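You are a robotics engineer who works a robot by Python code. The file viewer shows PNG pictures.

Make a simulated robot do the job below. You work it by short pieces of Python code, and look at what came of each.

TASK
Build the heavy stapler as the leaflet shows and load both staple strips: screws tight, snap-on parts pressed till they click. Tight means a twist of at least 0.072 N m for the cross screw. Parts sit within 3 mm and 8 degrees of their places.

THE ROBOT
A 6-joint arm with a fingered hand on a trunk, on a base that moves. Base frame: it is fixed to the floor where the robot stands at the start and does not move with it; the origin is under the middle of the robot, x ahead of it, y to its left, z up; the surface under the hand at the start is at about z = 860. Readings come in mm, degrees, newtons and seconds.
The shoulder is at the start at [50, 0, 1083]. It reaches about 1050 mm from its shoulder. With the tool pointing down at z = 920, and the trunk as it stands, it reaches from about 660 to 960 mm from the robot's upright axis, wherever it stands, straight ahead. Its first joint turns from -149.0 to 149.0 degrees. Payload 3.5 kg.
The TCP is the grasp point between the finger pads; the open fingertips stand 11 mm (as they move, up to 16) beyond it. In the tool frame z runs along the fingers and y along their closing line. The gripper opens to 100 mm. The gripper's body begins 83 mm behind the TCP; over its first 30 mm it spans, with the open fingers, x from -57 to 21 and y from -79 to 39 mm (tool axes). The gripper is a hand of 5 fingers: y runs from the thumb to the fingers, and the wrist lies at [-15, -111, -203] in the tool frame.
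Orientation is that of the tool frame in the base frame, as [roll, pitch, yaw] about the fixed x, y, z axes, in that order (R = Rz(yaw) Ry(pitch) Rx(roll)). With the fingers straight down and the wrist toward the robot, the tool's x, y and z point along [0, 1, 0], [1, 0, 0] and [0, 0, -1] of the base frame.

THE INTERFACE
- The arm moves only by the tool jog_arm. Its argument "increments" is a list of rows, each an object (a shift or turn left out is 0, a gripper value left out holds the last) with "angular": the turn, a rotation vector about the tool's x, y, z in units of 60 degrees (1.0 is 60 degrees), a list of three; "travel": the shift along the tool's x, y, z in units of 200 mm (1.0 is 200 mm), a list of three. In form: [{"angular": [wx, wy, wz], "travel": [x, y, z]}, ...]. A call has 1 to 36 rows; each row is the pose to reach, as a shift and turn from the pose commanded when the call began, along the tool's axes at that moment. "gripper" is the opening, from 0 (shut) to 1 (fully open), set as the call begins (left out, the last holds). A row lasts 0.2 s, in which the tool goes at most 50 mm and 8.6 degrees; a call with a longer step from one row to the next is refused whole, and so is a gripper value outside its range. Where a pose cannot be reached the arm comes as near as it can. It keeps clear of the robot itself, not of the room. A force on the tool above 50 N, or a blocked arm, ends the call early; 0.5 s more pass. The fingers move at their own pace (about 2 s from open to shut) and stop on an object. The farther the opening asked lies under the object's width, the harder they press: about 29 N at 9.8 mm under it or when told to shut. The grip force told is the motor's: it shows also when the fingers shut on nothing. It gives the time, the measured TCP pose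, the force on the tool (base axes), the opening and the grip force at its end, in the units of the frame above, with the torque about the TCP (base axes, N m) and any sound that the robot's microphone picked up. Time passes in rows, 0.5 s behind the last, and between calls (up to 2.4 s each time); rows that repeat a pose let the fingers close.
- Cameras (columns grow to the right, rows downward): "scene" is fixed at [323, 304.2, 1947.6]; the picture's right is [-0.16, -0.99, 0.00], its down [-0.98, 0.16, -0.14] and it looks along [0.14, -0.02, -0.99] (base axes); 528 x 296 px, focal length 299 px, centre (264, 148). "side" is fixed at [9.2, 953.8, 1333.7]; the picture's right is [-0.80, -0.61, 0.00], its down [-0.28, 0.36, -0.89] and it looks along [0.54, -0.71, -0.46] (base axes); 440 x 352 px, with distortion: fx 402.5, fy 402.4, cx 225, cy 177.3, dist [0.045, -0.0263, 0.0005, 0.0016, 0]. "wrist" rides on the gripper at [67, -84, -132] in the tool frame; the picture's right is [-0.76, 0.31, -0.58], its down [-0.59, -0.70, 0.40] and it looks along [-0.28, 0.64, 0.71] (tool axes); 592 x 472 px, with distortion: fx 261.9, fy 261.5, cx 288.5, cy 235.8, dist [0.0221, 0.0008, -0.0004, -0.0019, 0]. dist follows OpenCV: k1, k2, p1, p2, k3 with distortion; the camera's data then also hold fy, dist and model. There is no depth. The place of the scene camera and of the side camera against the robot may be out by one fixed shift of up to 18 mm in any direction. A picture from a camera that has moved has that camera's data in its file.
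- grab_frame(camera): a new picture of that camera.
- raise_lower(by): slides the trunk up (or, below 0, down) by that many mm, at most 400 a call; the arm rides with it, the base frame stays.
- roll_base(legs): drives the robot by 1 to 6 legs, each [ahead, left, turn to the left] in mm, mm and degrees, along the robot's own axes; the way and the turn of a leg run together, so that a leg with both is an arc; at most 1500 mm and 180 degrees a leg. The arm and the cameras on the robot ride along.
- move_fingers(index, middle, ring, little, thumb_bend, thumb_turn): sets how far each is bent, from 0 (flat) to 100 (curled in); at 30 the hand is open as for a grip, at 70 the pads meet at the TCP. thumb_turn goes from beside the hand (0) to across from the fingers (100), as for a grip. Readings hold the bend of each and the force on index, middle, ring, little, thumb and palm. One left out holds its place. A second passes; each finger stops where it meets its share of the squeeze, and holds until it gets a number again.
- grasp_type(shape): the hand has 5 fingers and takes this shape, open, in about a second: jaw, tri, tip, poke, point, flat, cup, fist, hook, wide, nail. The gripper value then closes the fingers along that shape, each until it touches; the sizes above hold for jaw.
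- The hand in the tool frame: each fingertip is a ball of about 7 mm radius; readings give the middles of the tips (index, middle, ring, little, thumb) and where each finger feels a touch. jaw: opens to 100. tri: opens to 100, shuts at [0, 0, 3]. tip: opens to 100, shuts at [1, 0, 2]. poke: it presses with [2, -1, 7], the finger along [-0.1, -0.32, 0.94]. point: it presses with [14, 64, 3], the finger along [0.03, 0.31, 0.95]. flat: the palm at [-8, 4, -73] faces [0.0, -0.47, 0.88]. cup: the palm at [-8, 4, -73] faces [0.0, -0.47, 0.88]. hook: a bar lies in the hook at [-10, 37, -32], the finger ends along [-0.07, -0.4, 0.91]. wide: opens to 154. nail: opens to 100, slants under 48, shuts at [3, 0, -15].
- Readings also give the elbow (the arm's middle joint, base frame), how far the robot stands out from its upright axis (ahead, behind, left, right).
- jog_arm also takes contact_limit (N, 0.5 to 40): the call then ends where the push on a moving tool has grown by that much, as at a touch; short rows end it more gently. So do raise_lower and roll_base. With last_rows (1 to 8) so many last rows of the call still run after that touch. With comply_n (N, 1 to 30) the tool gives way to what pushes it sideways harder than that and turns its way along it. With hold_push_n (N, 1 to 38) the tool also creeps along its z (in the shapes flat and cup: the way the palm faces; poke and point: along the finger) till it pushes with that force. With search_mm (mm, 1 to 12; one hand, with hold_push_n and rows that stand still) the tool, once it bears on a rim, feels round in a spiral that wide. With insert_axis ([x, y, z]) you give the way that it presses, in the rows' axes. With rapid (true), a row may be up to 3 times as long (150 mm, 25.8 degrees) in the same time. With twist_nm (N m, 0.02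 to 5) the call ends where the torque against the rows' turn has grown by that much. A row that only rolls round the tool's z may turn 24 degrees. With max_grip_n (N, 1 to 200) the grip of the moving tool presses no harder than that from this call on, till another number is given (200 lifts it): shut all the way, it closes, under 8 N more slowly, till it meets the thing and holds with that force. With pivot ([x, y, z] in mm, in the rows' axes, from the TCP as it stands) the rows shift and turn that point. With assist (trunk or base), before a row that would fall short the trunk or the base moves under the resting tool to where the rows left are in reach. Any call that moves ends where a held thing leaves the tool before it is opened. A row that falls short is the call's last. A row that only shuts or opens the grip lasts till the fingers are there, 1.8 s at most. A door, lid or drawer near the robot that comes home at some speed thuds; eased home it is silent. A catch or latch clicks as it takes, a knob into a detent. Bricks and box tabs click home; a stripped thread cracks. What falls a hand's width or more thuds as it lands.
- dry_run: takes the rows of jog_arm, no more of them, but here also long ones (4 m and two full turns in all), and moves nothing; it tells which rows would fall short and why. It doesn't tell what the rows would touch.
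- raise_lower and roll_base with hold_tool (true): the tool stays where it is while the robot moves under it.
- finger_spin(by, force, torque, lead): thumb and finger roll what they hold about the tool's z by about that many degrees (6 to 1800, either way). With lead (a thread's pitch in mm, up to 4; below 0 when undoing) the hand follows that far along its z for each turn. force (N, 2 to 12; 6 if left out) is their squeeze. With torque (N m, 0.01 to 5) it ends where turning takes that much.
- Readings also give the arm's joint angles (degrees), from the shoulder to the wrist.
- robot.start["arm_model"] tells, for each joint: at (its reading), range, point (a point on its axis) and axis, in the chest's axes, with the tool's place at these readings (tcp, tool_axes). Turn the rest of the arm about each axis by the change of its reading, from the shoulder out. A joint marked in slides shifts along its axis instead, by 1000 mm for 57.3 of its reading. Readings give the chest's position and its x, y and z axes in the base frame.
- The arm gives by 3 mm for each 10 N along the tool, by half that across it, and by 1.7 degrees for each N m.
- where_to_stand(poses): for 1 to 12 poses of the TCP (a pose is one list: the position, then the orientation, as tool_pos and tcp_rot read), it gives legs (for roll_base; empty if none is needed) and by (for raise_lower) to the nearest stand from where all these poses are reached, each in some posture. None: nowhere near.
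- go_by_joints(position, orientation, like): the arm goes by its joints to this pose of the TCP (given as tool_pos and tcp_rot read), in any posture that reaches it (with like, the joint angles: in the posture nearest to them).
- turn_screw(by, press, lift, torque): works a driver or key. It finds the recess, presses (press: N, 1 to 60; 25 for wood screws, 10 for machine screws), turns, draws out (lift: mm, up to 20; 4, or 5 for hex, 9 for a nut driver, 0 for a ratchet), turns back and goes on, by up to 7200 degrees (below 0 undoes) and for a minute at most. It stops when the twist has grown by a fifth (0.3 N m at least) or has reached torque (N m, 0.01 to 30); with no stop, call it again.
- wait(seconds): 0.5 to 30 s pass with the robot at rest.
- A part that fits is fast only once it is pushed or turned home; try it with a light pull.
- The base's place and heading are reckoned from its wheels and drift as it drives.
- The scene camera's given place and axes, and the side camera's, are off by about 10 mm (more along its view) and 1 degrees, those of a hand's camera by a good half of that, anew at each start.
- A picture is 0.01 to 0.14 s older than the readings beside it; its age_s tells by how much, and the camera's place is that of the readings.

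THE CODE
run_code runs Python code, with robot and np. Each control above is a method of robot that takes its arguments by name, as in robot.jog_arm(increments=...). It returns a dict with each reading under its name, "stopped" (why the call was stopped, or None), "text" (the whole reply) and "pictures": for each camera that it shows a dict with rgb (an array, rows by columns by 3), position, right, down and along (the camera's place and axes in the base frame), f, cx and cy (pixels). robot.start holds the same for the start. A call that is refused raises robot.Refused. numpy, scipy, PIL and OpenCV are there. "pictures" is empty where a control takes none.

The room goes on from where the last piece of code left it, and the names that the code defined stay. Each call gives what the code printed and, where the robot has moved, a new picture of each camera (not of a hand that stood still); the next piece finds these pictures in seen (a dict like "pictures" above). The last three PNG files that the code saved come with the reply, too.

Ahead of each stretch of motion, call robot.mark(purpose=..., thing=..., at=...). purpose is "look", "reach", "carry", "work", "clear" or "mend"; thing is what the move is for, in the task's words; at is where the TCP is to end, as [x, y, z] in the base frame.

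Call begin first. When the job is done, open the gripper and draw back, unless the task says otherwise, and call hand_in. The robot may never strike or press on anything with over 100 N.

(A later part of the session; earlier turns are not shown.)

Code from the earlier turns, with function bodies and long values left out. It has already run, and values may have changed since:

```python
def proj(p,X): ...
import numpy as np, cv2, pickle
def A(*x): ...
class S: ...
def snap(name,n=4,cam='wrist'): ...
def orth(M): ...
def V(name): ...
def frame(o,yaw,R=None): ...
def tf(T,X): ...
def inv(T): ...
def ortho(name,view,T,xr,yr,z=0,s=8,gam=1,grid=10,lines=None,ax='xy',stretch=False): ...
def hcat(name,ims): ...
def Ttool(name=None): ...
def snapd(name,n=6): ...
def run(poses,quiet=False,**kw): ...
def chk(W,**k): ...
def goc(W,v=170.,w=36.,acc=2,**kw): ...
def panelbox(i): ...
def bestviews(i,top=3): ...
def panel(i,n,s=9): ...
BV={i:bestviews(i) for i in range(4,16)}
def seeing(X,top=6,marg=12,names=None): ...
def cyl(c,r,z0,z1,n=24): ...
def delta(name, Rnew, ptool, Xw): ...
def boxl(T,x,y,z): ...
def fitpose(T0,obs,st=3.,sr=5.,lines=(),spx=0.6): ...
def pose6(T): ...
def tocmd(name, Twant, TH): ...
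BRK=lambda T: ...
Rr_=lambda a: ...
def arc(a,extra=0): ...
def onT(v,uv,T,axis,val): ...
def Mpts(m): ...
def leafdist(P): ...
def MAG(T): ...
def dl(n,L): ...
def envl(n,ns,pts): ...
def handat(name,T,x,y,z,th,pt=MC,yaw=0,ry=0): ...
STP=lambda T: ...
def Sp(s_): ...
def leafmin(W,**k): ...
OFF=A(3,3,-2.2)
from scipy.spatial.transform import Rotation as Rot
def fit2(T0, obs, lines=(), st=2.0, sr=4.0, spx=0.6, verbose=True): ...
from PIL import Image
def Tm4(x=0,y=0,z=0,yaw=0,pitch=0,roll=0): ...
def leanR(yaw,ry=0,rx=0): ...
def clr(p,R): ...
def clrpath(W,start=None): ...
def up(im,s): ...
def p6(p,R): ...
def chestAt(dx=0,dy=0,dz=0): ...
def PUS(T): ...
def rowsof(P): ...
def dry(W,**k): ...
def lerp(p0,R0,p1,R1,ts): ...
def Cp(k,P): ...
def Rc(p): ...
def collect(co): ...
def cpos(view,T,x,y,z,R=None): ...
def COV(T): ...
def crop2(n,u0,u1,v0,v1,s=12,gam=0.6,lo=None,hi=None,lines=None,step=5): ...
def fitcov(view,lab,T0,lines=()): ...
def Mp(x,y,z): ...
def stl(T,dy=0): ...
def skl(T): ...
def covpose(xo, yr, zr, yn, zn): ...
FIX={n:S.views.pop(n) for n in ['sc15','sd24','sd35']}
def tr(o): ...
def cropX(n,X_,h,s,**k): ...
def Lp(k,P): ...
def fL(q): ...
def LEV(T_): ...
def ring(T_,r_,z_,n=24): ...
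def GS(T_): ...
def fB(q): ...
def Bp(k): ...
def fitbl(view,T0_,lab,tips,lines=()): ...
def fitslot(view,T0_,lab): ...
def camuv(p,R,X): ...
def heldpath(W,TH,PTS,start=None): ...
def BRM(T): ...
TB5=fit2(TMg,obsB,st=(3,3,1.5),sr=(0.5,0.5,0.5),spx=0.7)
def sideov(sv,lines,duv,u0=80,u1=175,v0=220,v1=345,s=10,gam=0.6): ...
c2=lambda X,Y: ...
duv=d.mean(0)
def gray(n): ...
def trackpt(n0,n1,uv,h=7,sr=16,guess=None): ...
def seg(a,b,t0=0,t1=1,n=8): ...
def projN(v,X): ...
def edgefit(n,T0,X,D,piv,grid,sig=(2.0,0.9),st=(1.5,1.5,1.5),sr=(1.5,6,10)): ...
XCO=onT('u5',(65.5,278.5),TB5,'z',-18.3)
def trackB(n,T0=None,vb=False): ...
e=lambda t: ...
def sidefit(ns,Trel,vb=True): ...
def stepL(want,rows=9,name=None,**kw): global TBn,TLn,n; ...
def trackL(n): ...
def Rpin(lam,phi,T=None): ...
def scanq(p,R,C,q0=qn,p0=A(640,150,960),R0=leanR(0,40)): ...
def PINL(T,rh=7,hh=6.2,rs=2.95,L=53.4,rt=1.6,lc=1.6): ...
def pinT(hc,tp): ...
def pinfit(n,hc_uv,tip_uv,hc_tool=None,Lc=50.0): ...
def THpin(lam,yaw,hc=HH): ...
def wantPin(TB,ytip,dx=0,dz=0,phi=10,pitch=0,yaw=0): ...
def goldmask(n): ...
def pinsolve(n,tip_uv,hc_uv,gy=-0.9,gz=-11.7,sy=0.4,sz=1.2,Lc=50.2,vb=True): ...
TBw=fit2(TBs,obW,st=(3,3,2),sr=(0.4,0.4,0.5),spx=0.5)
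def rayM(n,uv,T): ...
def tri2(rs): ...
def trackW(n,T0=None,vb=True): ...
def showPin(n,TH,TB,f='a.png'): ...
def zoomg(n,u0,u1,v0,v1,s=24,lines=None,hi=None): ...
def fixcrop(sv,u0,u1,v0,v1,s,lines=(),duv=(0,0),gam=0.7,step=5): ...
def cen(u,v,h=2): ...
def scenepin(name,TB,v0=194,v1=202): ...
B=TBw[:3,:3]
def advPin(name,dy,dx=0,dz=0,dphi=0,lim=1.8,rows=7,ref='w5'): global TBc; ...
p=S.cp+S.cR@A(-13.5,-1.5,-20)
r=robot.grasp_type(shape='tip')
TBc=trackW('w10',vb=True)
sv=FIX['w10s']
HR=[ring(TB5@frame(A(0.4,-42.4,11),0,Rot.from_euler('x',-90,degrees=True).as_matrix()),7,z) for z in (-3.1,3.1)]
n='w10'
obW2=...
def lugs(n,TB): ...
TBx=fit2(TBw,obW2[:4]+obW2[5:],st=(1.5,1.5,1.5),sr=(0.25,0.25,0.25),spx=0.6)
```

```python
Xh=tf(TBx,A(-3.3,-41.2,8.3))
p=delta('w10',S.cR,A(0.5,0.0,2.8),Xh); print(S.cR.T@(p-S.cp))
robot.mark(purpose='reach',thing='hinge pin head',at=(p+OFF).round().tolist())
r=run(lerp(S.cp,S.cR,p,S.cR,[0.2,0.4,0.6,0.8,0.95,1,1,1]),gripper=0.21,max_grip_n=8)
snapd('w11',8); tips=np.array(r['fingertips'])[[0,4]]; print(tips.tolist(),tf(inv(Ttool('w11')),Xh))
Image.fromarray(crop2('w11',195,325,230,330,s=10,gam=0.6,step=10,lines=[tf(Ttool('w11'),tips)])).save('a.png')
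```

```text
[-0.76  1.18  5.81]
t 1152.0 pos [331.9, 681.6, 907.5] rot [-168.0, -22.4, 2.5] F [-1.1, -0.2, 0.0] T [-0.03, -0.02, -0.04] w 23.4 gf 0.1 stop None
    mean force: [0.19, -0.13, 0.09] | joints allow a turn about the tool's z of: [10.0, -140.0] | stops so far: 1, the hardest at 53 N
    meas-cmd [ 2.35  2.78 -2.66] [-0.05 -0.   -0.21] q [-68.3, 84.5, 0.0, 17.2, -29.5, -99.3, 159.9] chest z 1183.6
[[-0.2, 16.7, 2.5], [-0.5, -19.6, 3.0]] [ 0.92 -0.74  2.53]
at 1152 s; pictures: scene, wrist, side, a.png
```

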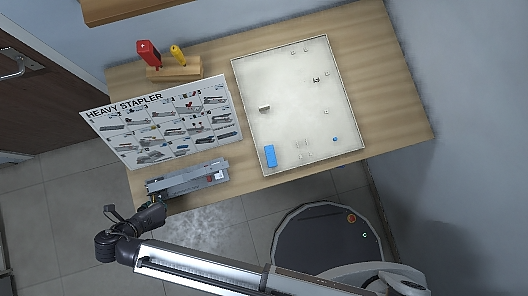

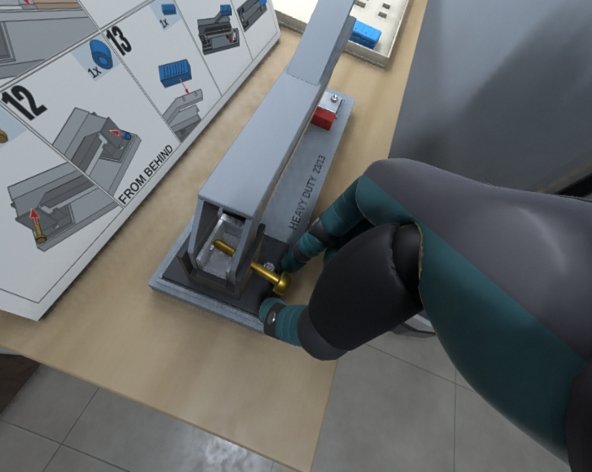

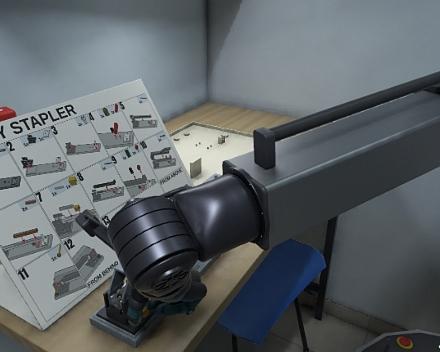

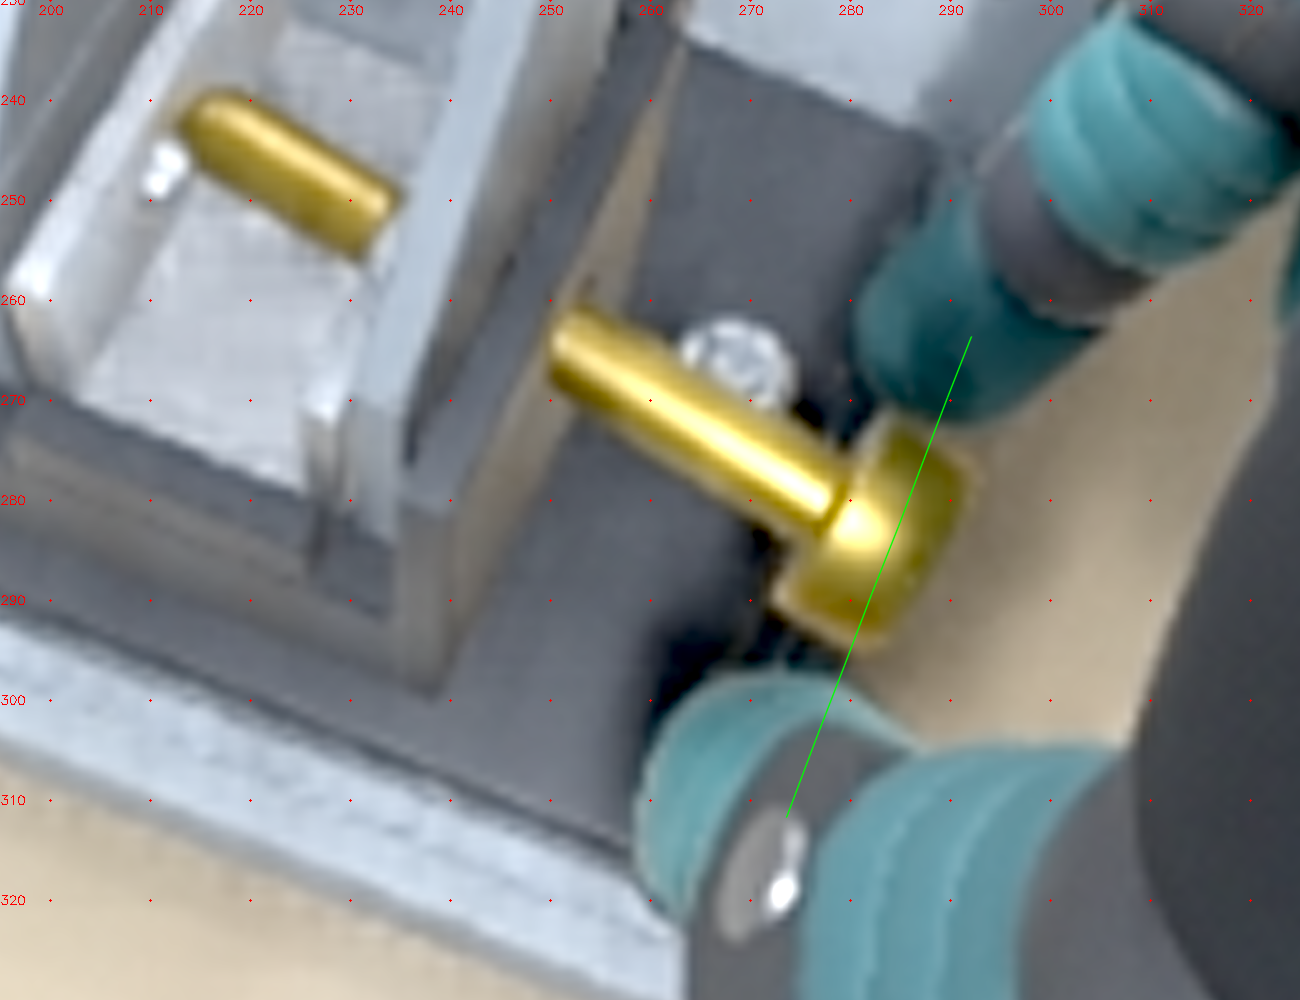

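```python
r=run([(S.cp,S.cR)]*4,gripper=0.0,max_grip_n=8)
print(r['finger forces'],r.get('touch'),np.array(r['fingertips'])[[0,4]].tolist())
snapd('w12',8)
Image.fromarray(crop2('w12',195,325,230,330,s=10,gam=0.6,step=10)).save('a.png')
```

```text
t 1154.1 pos [331.9, 681.4, 907.4] rot [-168.0, -22.4, 2.5] F [-0.4, -1.7, 0.4] T [0.03, -0.02, -0.04] w 8.4 gf 8.2 stop None
    mean force: [0.05, -0.36, 0.02] | touch: [[2.1, 7.5, 0.2], -, -, -, [1.1, -5.9, 0.6]] | joints allow a turn about the tool's z of: [10.0, -140.0] | stops so far: 1, the hardest at 53 N
    meas-cmd [ 2.35  2.58 -2.76] [-0.05 -0.   -0.21] q [-68.3, 84.5, 0.0, 17.2, -29.5, -99.3, 159.9] chest z 1183.6
[8.6, 0.0, 0.0, 0.0, 7.7, 0.0] [[2.1, 7.5, 0.2], None, None, None, [1.1, -5.9, 0.6]] [[1.8, 10.9, 3.1], [0.3, -12.5, 1.2]]
at 1154 s; pictures: scene, wrist, side, a.png
```

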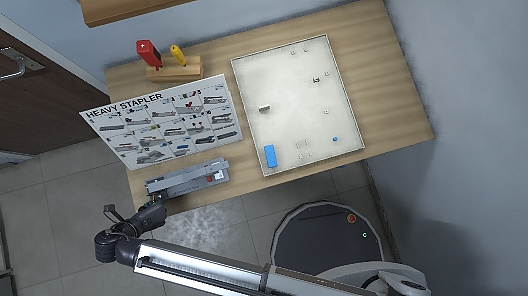

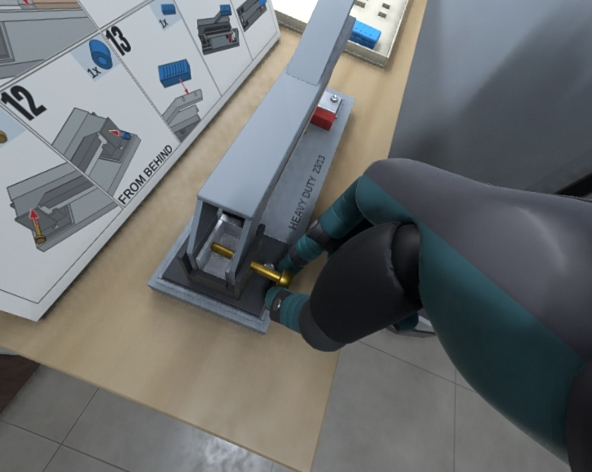

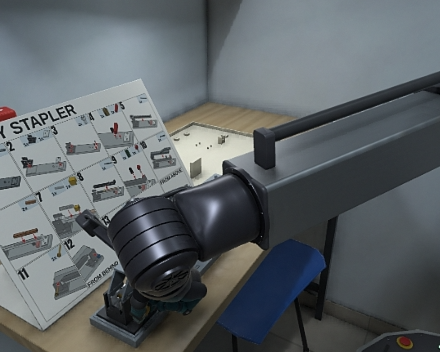

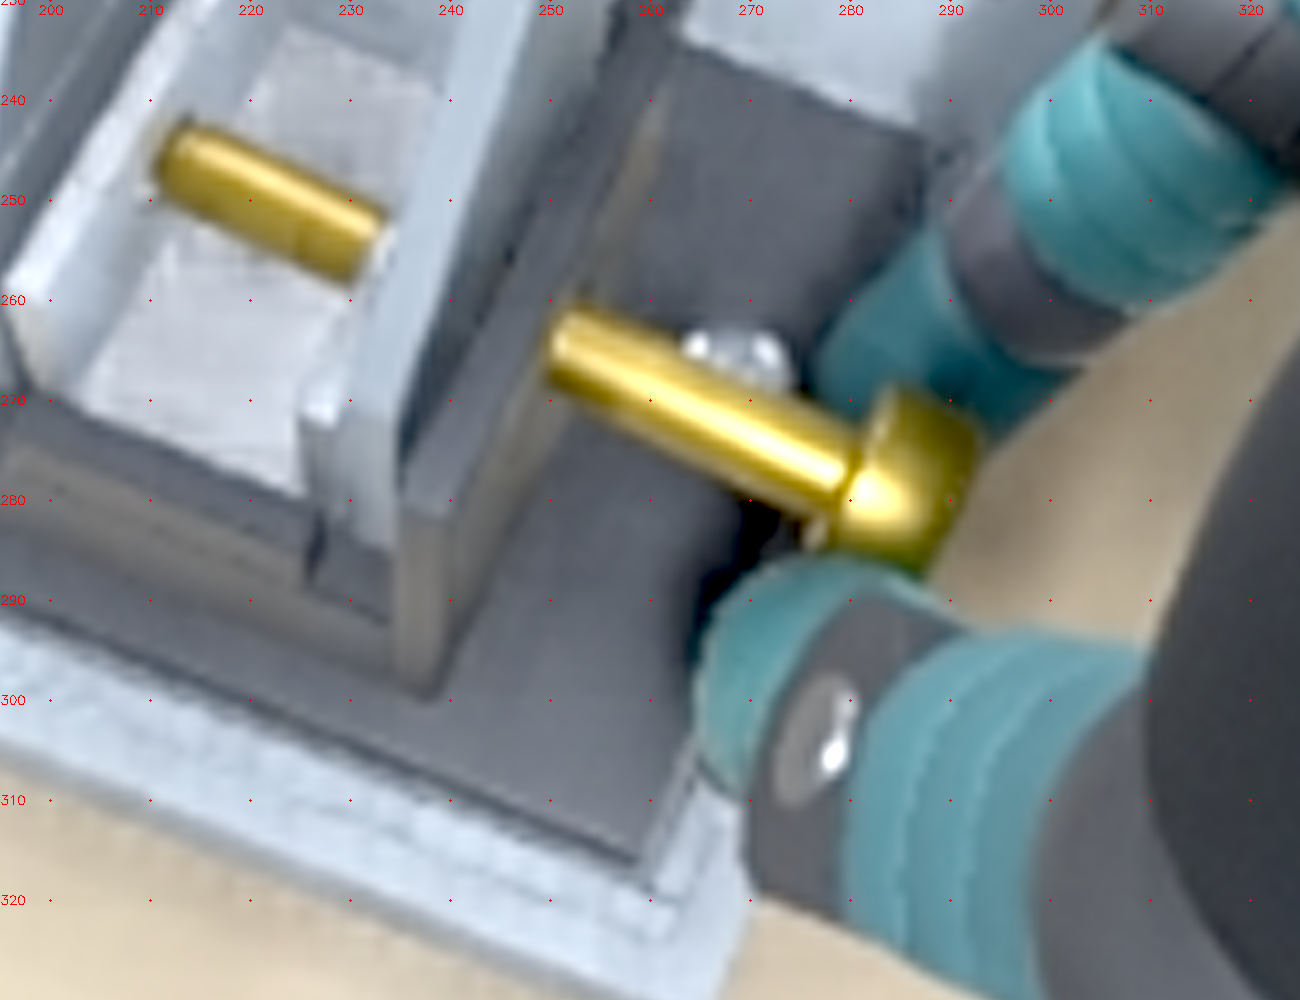

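```python
d=B@A(0.9,13,0.2)
robot.mark(purpose='work',thing='hinge pin',at=(S.cp+OFF+d).round().tolist())
r=run(lerp(S.cp,S.cR,S.cp+d,S.cR,np.linspace(0,1,9)[1:]),contact_limit=4)
print(r['finger forces'],r.get('touch'),np.array(r['fingertips'])[[0,4]].tolist())
snapd('w13',8)
Image.fromarray(crop2('w13',195,325,220,330,s=10,gam=0.6,step=10)).save('a.png')
```

```text
t 1156.1 pos [345.6, 682.0, 907.4] rot [-168.0, -22.4, 2.5] F [-0.6, 0.9, -0.3] T [-0.01, -0.01, 0.04] w 7.5 gf 8.4 stop None
    touch: [[1.7, 7.1, 0.6], -, -, -, [0.3, -7.4, 2.4]] | joints allow a turn about the tool's z of: [10.0, -140.0] | stops so far: 1, the hardest at 53 N
    meas-cmd [ 3.06  2.26 -3.09] [-0.05 -0.   -0.21] q [-67.4, 84.6, 0.0, 17.5, -29.7, -98.9, 159.0] chest z 1183.6
[7.7, 0.0, 0.1, 0.0, 7.8, 0.0] [[1.7, 7.1, 0.6], None, None, None, [0.3, -7.4, 2.4]] [[1.8, 10.9, 3.1], [0.7, -12.5, 2.9]]
at 1156 s; pictures: scene, wrist, side, a.png
```

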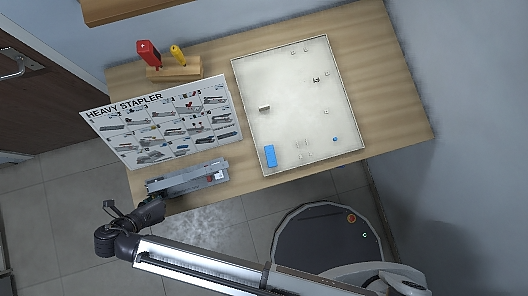

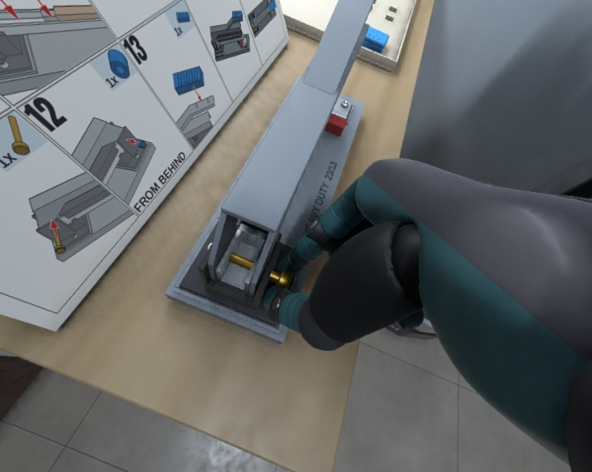

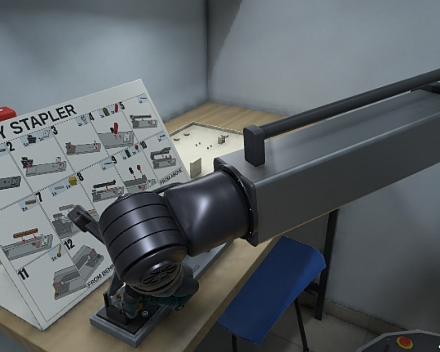

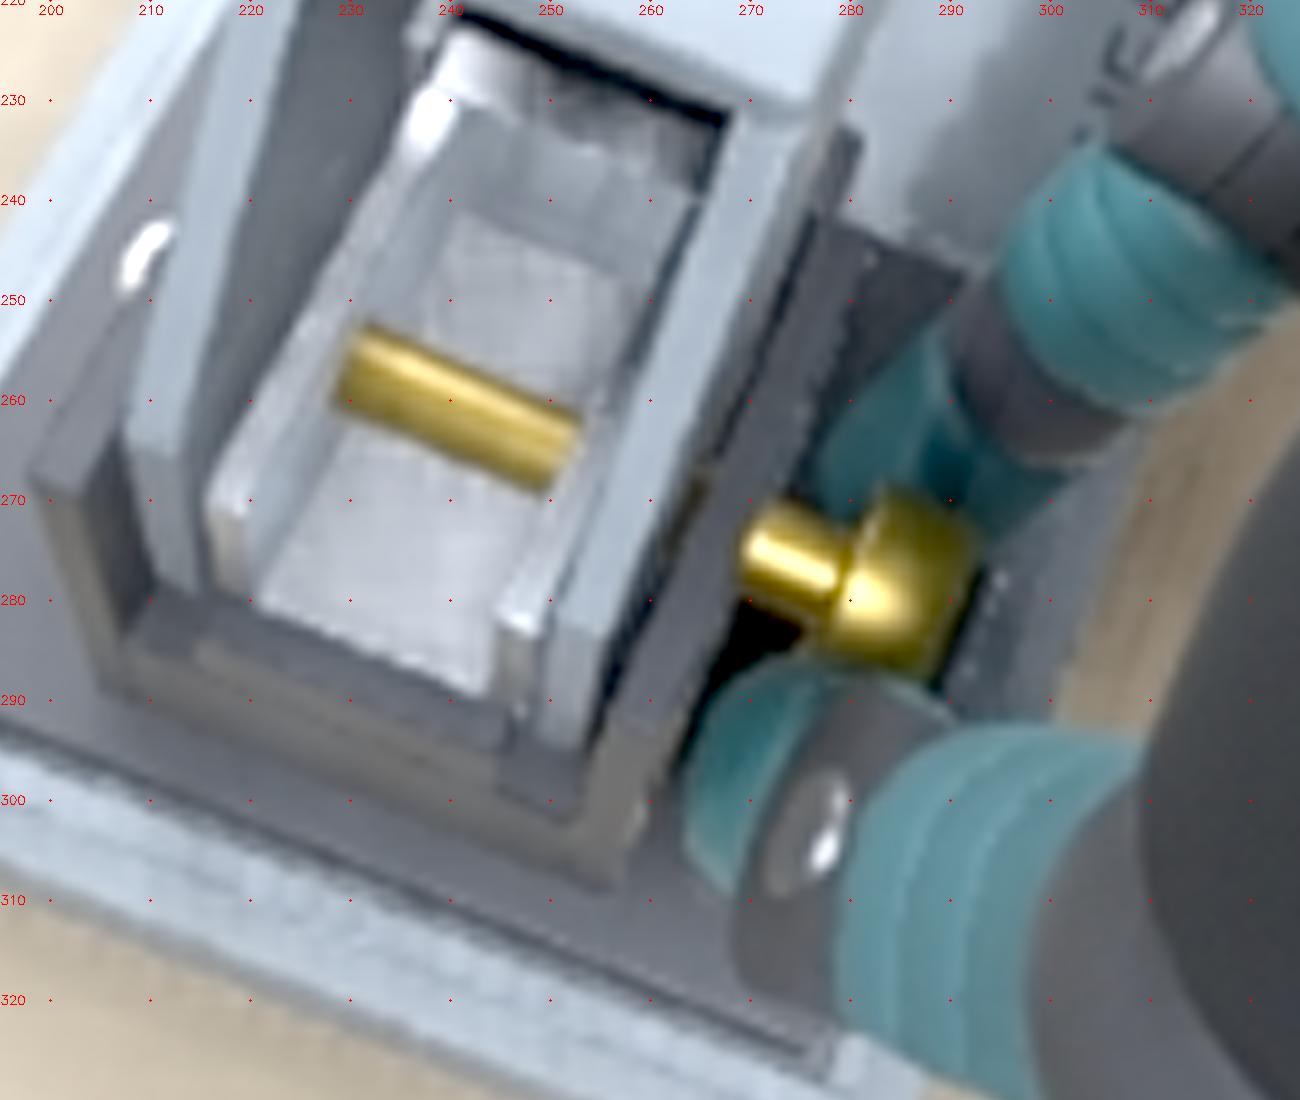

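```python
robot.mark(purpose='work',thing='hinge pin',at=(S.cp+OFF+B@A(3,-5,0)).round().tolist())
p0=S.cp.copy()
r=run([(p0,S.cR)],gripper=0.21,quiet=True)
r=run(lerp(p0,S.cR,p0+B@A(2.5,-16,0.5),S.cR,[0.25,0.6,0.9,1]),quiet=True)
r=run([(S.cp,S.cR)],gripper=0.03,quiet=True)
snapd('w14',6); a=crop2('w14',195,325,220,330,s=6,gam=0.6,step=10)
p1_=S.cp+B@A(0,14,0)
r=run(lerp(S.cp,S.cR,p1_,S.cR,np.linspace(0,1,11)[1:]),contact_limit=5)
print(r['finger forces'],r.get('touch'),np.array(r['fingertips'])[[0,4]].tolist()); print([l for l in r['text'].split('\n') if 'sound' in l or 'click' in l])
snapd('w15',8); b=crop2('w15',195,325,220,330,s=6,gam=0.6,step=10); hcat('a.png',[a,b])
```

```text
t 1168.3 pos [344.8, 680.0, 909.0] rot [-168.0, -22.4, 2.5] F [-2.3, -0.8, 0.8] T [-0.01, 0.0, 0.02] w 16.4 gf 8.3 stop None
    touch: [-, -, -, -, [4.1, 2.5, 2.2]] | joints allow a turn about the tool's z of: [10.0, -140.0] | stops so far: 1, the hardest at 53 N
    meas-cmd [ 3.9   3.02 -1.97] [-0.05 -0.   -0.21] q [-67.5, 84.6, 0.0, 17.4, -29.7, -99.0, 159.1] chest z 1183.6
[0.0, 0.0, 0.0, 0.1, 3.6, 0.0] [None, None, None, None, [4.1, 2.5, 2.2]] [[0.6, 10.6, 2.1], [-0.8, -1.1, 0.1]]
[]
at 1174 s; pictures: scene, wrist, side, a.png
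```

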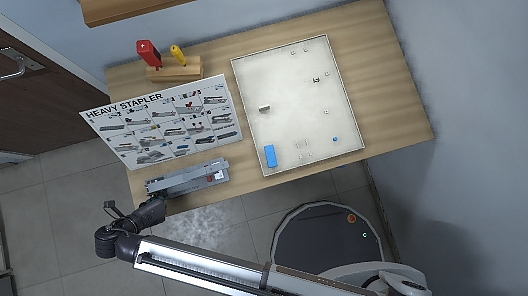

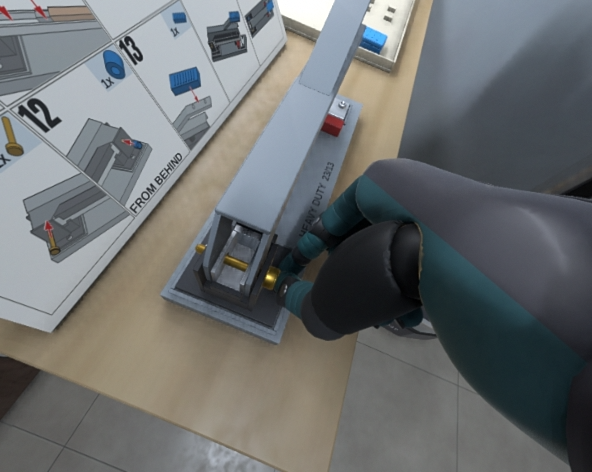

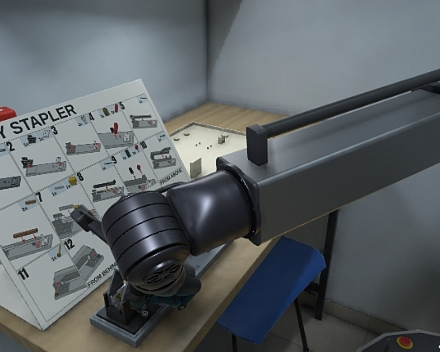

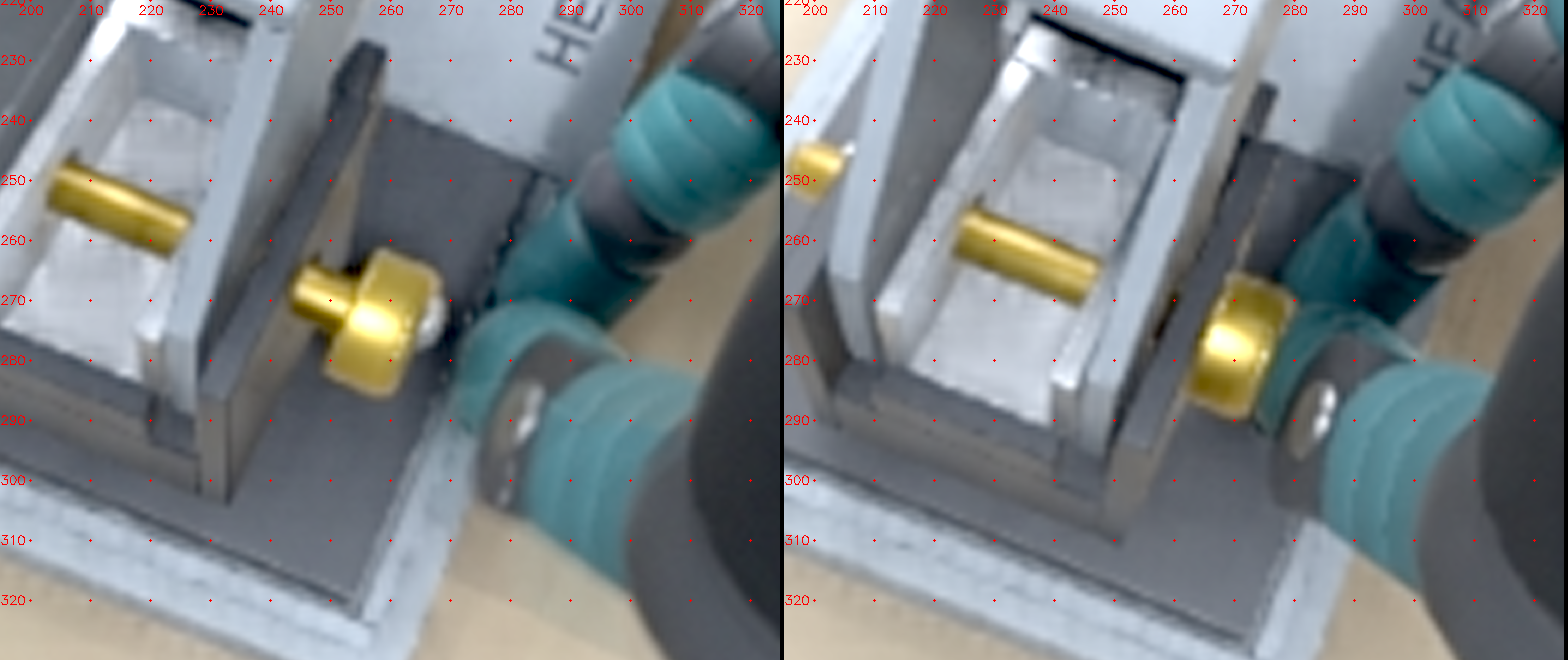

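```python
print(r['text'][-300:])
Image.fromarray(crop2('v14',45,205,250,350,s=9,gam=1.0,step=10)).save('a.png')
Image.fromarray(crop2('v13',115,205,315,375,s=12,gam=1.0,step=10)).save('b.png')
Xc=A(452.5,20,872); c=seeing(Xc); print(c[:8])
```

```text
[10.0, -140.0]
trunk travel left (down, up): [-678.0, 32.0]
robot x, y, heading: [-104.0, 16.6, 0.2]
stands out: [460.0, 322.0, 780.0, 310.0]
chest position: [-103.9, 20.5, 1183.6]
chest axes: [[1.0, 0.003, 0.0014], [-0.003, 1.0, -0.0022], [-0.0014, 0.0022, 1.0]]
stops so far: 1, the hardest at 53 N
[(164, 'q5', [-0.34, 0.63, -0.7]), (164, 'q6', [-0.35, 0.66, -0.67]), (173, 'q4', [-0.33, 0.65, -0.69]), (189, 'r3', [0.4, 0.6, -0.7]), (190, 'q7', [-0.31, 0.57, -0.76]), (191, 'r2', [0.39, 0.61, -0.69])]
at 1174 s; pictures: a.png, b.png
```

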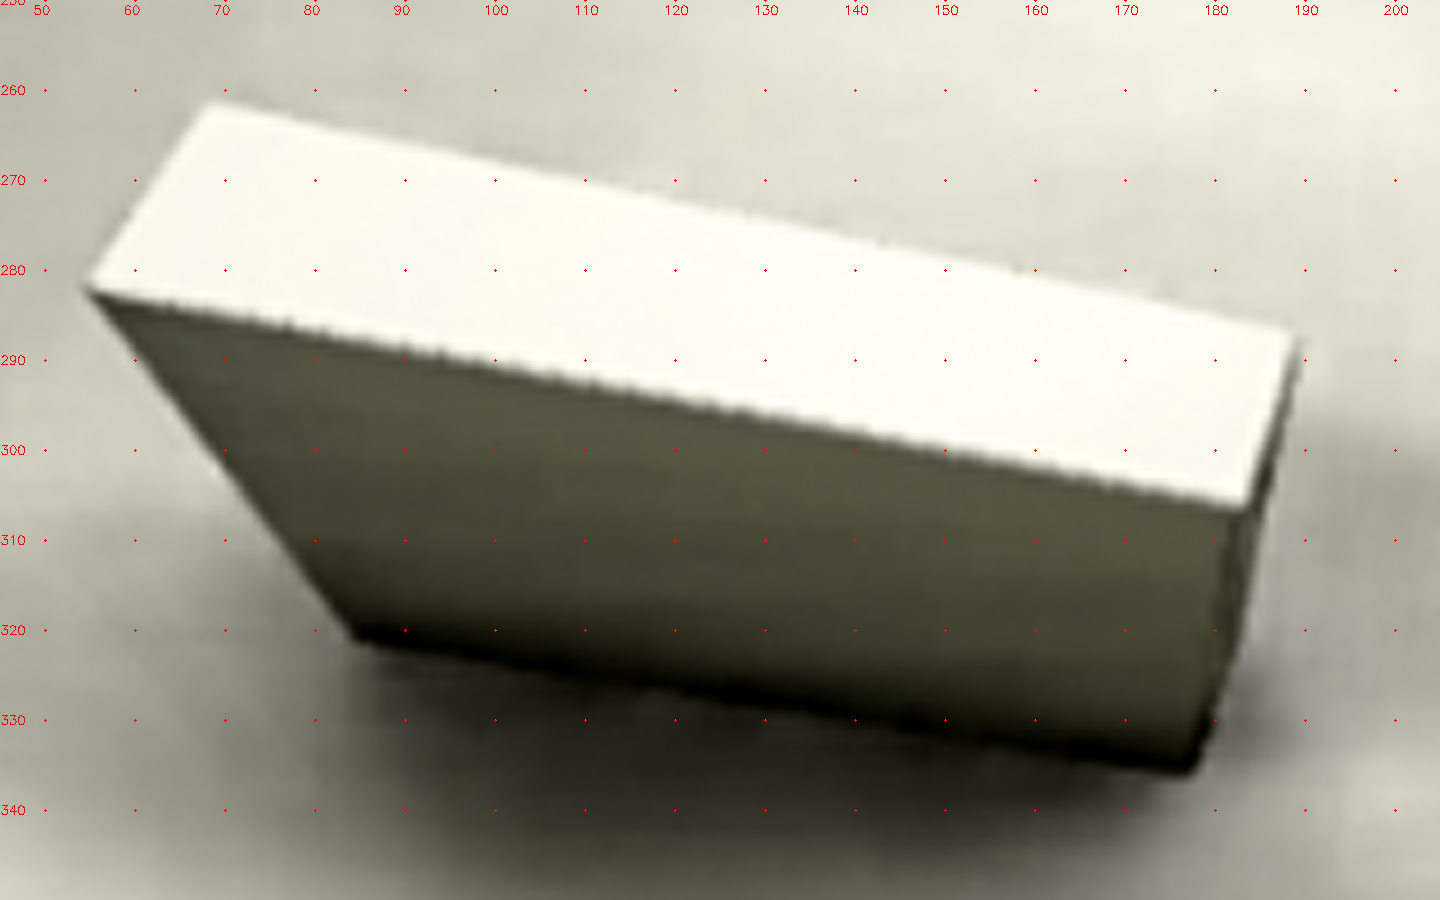

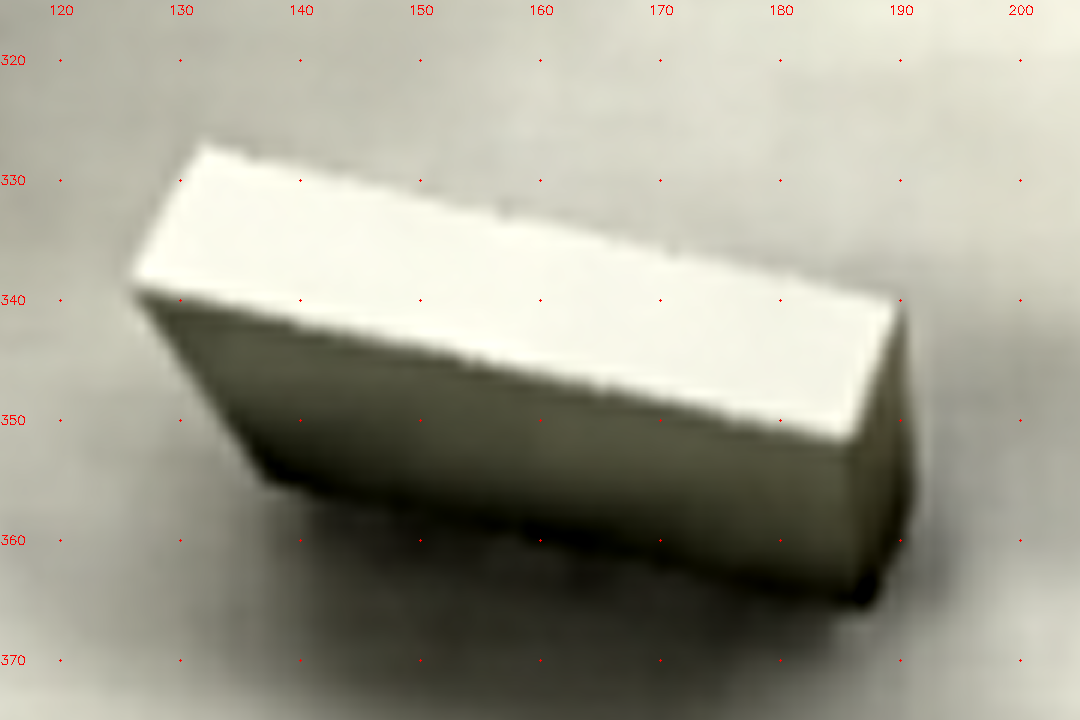

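```python
import inspect
print(S.cp, pose6(frame(S.cp,S.cR)) if False else '')
print({k:v for k,v in S.last.items() if k not in ('text','pictures')})
```

```text
[340.9  676.98 910.97] 
{'stopped': None, 'time_s': 1168.3, 'tool_pos': [344.8, 680.0, 909.0], 'tcp_rot': [-168.0, -22.4, 2.5], 'ft_force': [-2.3, -0.8, 0.8], 'wrist_torque': [-0.01, 0.0, 0.02], 'grip_width': 16.4, 'gripper_force': 8.3, 'shape': 'tip', 'bend': [69.0, 100.0, 100.0, 100.0, 73.0, 100.0], 'finger forces': [0.0, 0.0, 0.0, 0.1, 3.6, 0.0], 'fingertips': [[0.6, 10.6, 2.1], [-7.8, -14.9, -48.8], [-23.2, -19.1, -55.8], [-31.6, -17.3, -61.9], [-0.8, -1.1, 0.1]], 'touch': [None, None, None, None, [4.1, 2.5, 2.2]], 'joint angles': [-67.5, 84.6, 0.0, 17.4, -29.7, -99.0, 159.1], 'elbow': [208.5, 646.2, 1116.1], "joints allow a turn about the tool's z of": [10.0, -140.0], 'trunk travel left (down, up)': [-678.0, 32.0], 'robot x, y, heading': [-104.0, 16.6, 0.2], 'stands out': [460.0, 322.0, 780.0, 310.0], 'chest position': [-103.9, 20.5, 1183.6], 'chest axes': [[1.0, 0.003, 0.0014], [-0.003, 1.0, -0.0022], [-0.0014, 0.0022, 1.0]], 'stops so far': '1, the hardest at 53 N'}
at 1174 s; pictures: none, as the robot has not moved
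```

```python
hcat('pan.png',[panel(i,BV[i][0][1]) for i in (13,14,15)])
```

```text
at 1174 s; pictures: none, as the robot has not moved
```

View pan.png

```text
The path pan.png is not an absolute path, it should start with `/`. Maybe you meant /pan.png?
```

```python
import os
print(os.getcwd())
ims=[panel(i,BV[i][0][1]) for i in (14,15)]
print([type(i) for i in ims], [getattr(i,'shape',None) for i in ims])
Image.fromarray(np.hstack([np.asarray(i) for i in ims])).save('pan2.png')
```

```text
/workdir/runs/start0
[<class 'numpy.ndarray'>, <class 'numpy.ndarray'>] [(828, 801, 3), (828, 801, 3)]
at 1174 s; pictures: pan2.png
```

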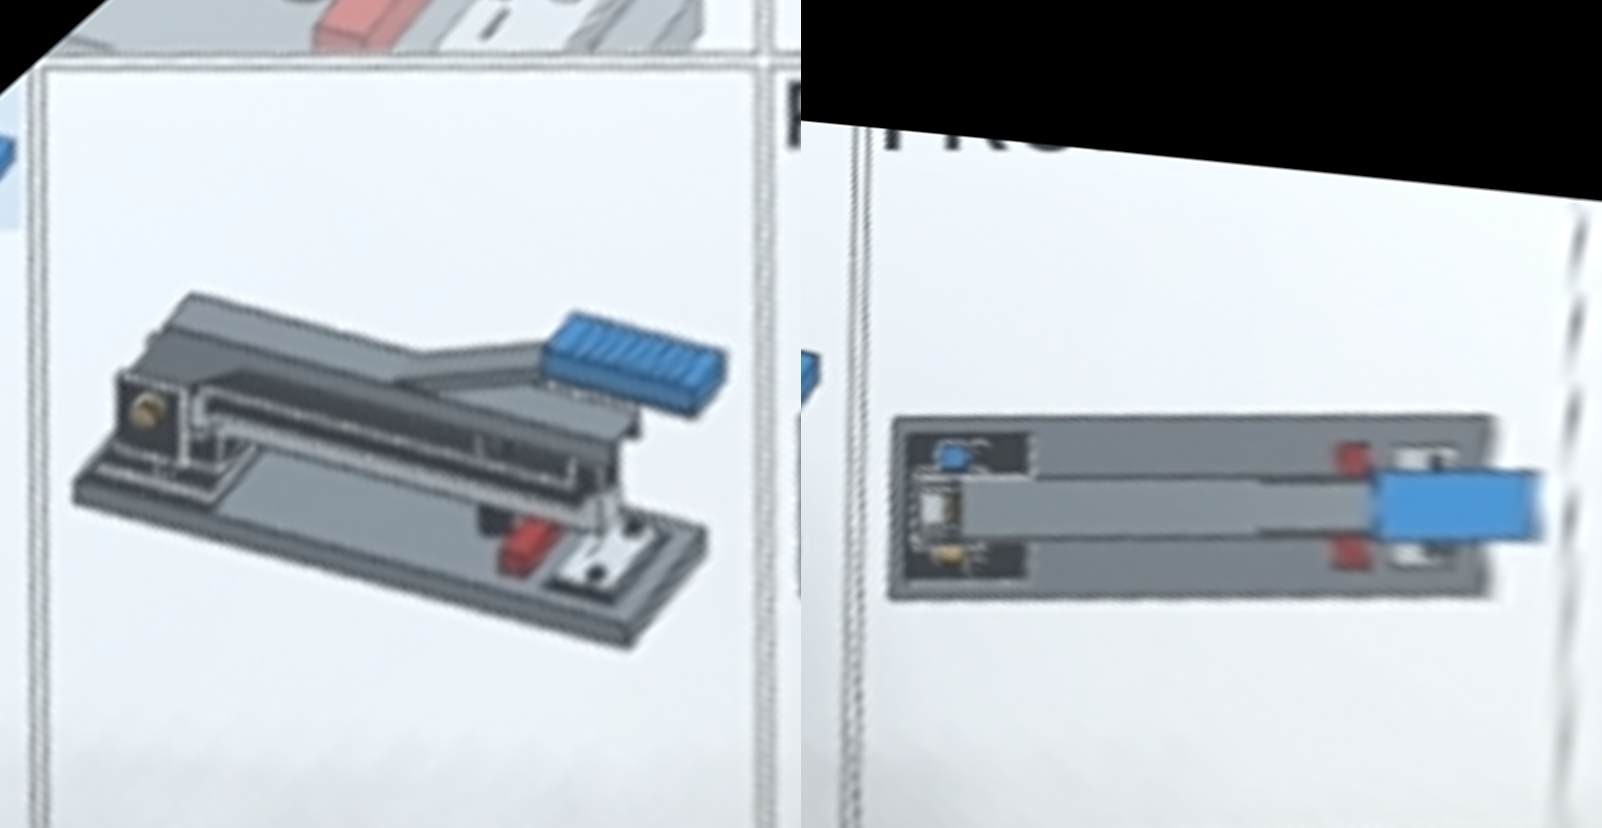

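```python
ims=[panel(i,BV[i][0][1]) for i in (12,13)]
Image.fromarray(np.hstack([np.asarray(i) for i in ims])).save('pan2.png')
for n in ('q4','q5','q6','q7','r2','r3'):
    print(n, S.views[n]['tp'].round(0), proj(V(n),A(452.5,20,872)).round(1))
hcat('cap.png',[cropX(n,A(452.5,20,872),20,10) for n in ('q4','q5','q6','q7','r2','r3')])
```

```text
q4 [579. -24. 887.] [157.9 118.5]
q5 [579. -16. 882.] [149.8 118.7]
q6 [579. -19. 876.] [159.7 109.2]
q7 [579. -16. 916.] [142.9 150.9]
r2 [436.  -8. 878.] [311.3 267.3]
r3 [434.  -5. 878.] [311.3 271.2]
at 1174 s; pictures: pan2.png
```

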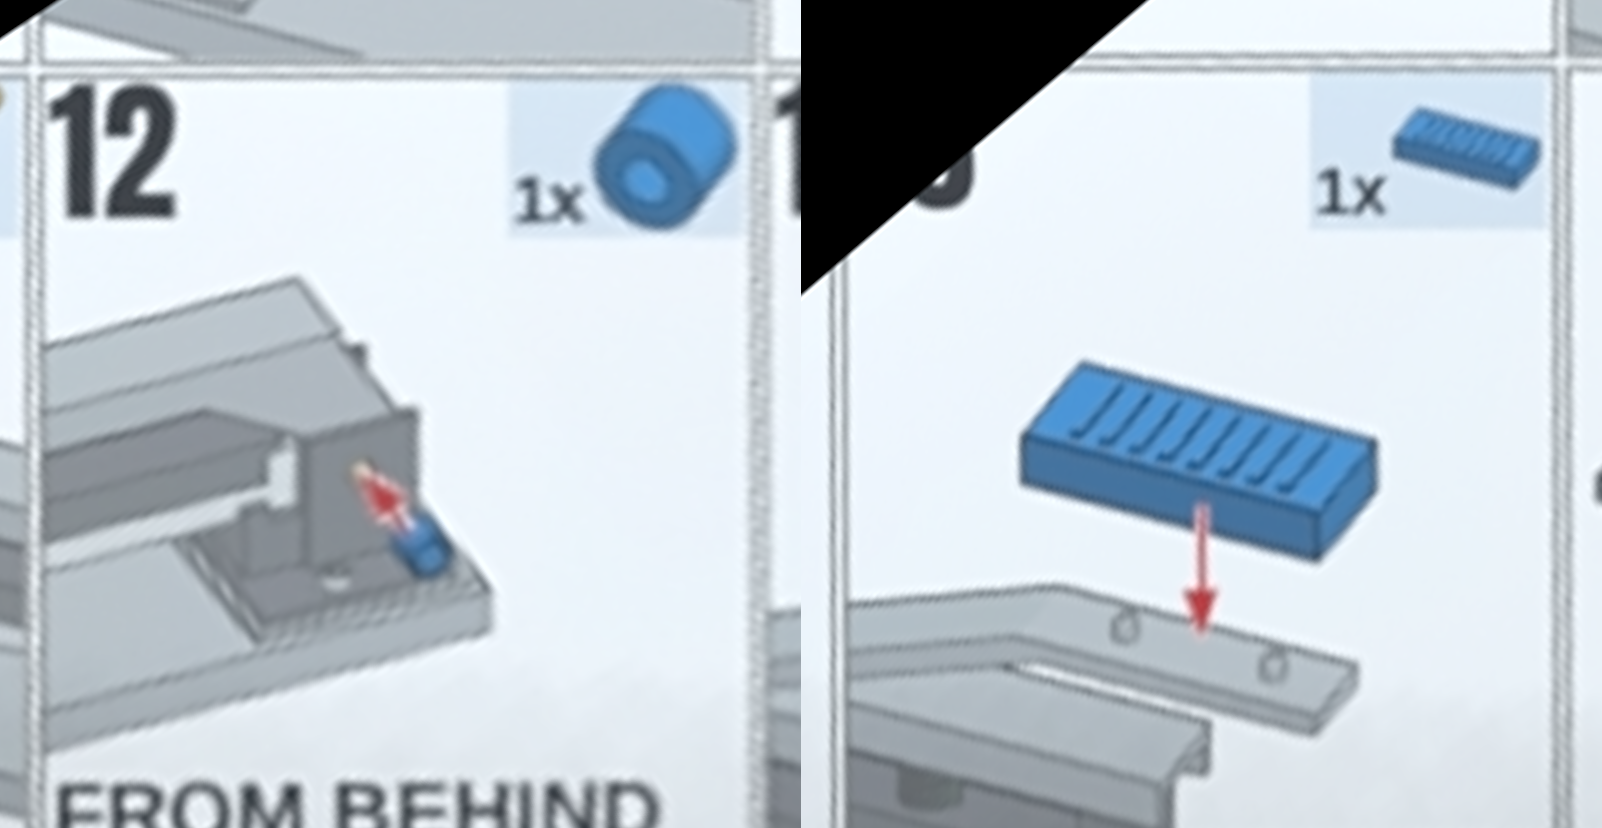

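```python
def sav(name,ims):
    h=max(i.shape[0] for i in ims)
    Image.fromarray(np.hstack([np.pad(i,((0,h-i.shape[0]),(0,0),(0,0))) for i in ims])).save(name)
sav('cap1.png',[cropX(n,A(452.5,20,872),22,11) for n in ('q4','q7','r2')])
print(seeing(A(452.5,20,872),top=14))
print(seeing(A(606,257,905),top=14))
print([f for f in os.listdir('.') if 'cap' in f or 'pan' in f])
```

```text
[(164, 'q5', [-0.34, 0.63, -0.7]), (164, 'q6', [-0.35, 0.66, -0.67]), (173, 'q4', [-0.33, 0.65, -0.69]), (189, 'r3', [0.4, 0.6, -0.7]), (190, 'q7', [-0.31, 0.57, -0.76]), (191, 'r2', [0.39, 0.61, -0.69]), (197, 'q3', [-0.35, 0.59, -0.72]), (218, 'r1', [0.32, 0.52, -0.79]), (228, 'r4', [0.29, 0.43, -0.86]), (403, 'p5', [0.23, -0.93, -0.29]), (415, 'o13', [0.25, -0.82, -0.51]), (416, 'h9', [0.35, -0.94, -0.07]), (430, 'o6', [0.19, -0.84, -0.51]), (436, 'a7', [-0.02, -0.97, -0.25])]
[(86, 'v15', [0.29, 0.27, -0.92]), (87, 'v16', [0.29, 0.26, -0.92]), (94, 'v14', [0.28, 0.24, -0.93]), (99, 'v17', [0.25, 0.22, -0.94]), (99, 'v18', [0.25, 0.22, -0.94]), (115, 'b5', [0.35, -0.2, -0.91]), (116, 'b4', [0.36, -0.2, -0.91]), (119, 'b2', [0.25, -0.43, -0.87]), (119, 'b3', [0.25, -0.43, -0.87]), (146, 'b1', [0.19, -0.35, -0.92]), (178, 's1', [-0.28, 0.44, -0.85]), (180, 'b6', [0.21, -0.12, -0.97]), (182, 'v13', [0.19, 0.23, -0.95]), (189, 't2', [0.28, 0.4, -0.87])]
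['cap1.png', 'cap.png', 'pan2.png', 'pan3.png', 'pan.png']
at 1174 s; pictures: cap1.png
```

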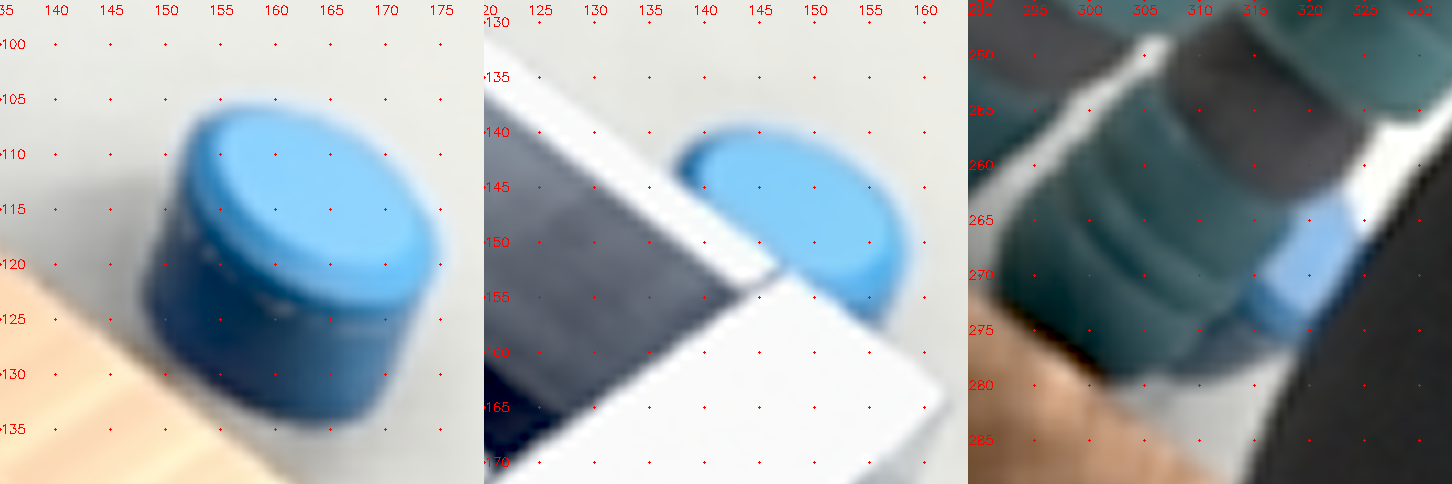

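```python
snap('sc_x',4,'scene'); FIX['sc_x']=S.views.pop('sc_x'); sv=FIX['sc_x']
Image.fromarray(fixcrop(sv,100,400,40,210,5,step=20)).save('sc.png')
B=TBw[:3,:3]
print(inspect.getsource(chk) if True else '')
print(S.cp,S.cR.round(3), leanR(-82,22).round(3))
```

```text
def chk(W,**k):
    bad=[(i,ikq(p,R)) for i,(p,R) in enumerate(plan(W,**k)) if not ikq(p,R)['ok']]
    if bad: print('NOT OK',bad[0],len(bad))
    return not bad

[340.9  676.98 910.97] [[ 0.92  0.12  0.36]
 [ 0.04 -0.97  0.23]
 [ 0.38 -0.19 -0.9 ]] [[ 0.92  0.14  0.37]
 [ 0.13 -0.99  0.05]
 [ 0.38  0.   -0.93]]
at 1178 s; pictures: sc.png
```

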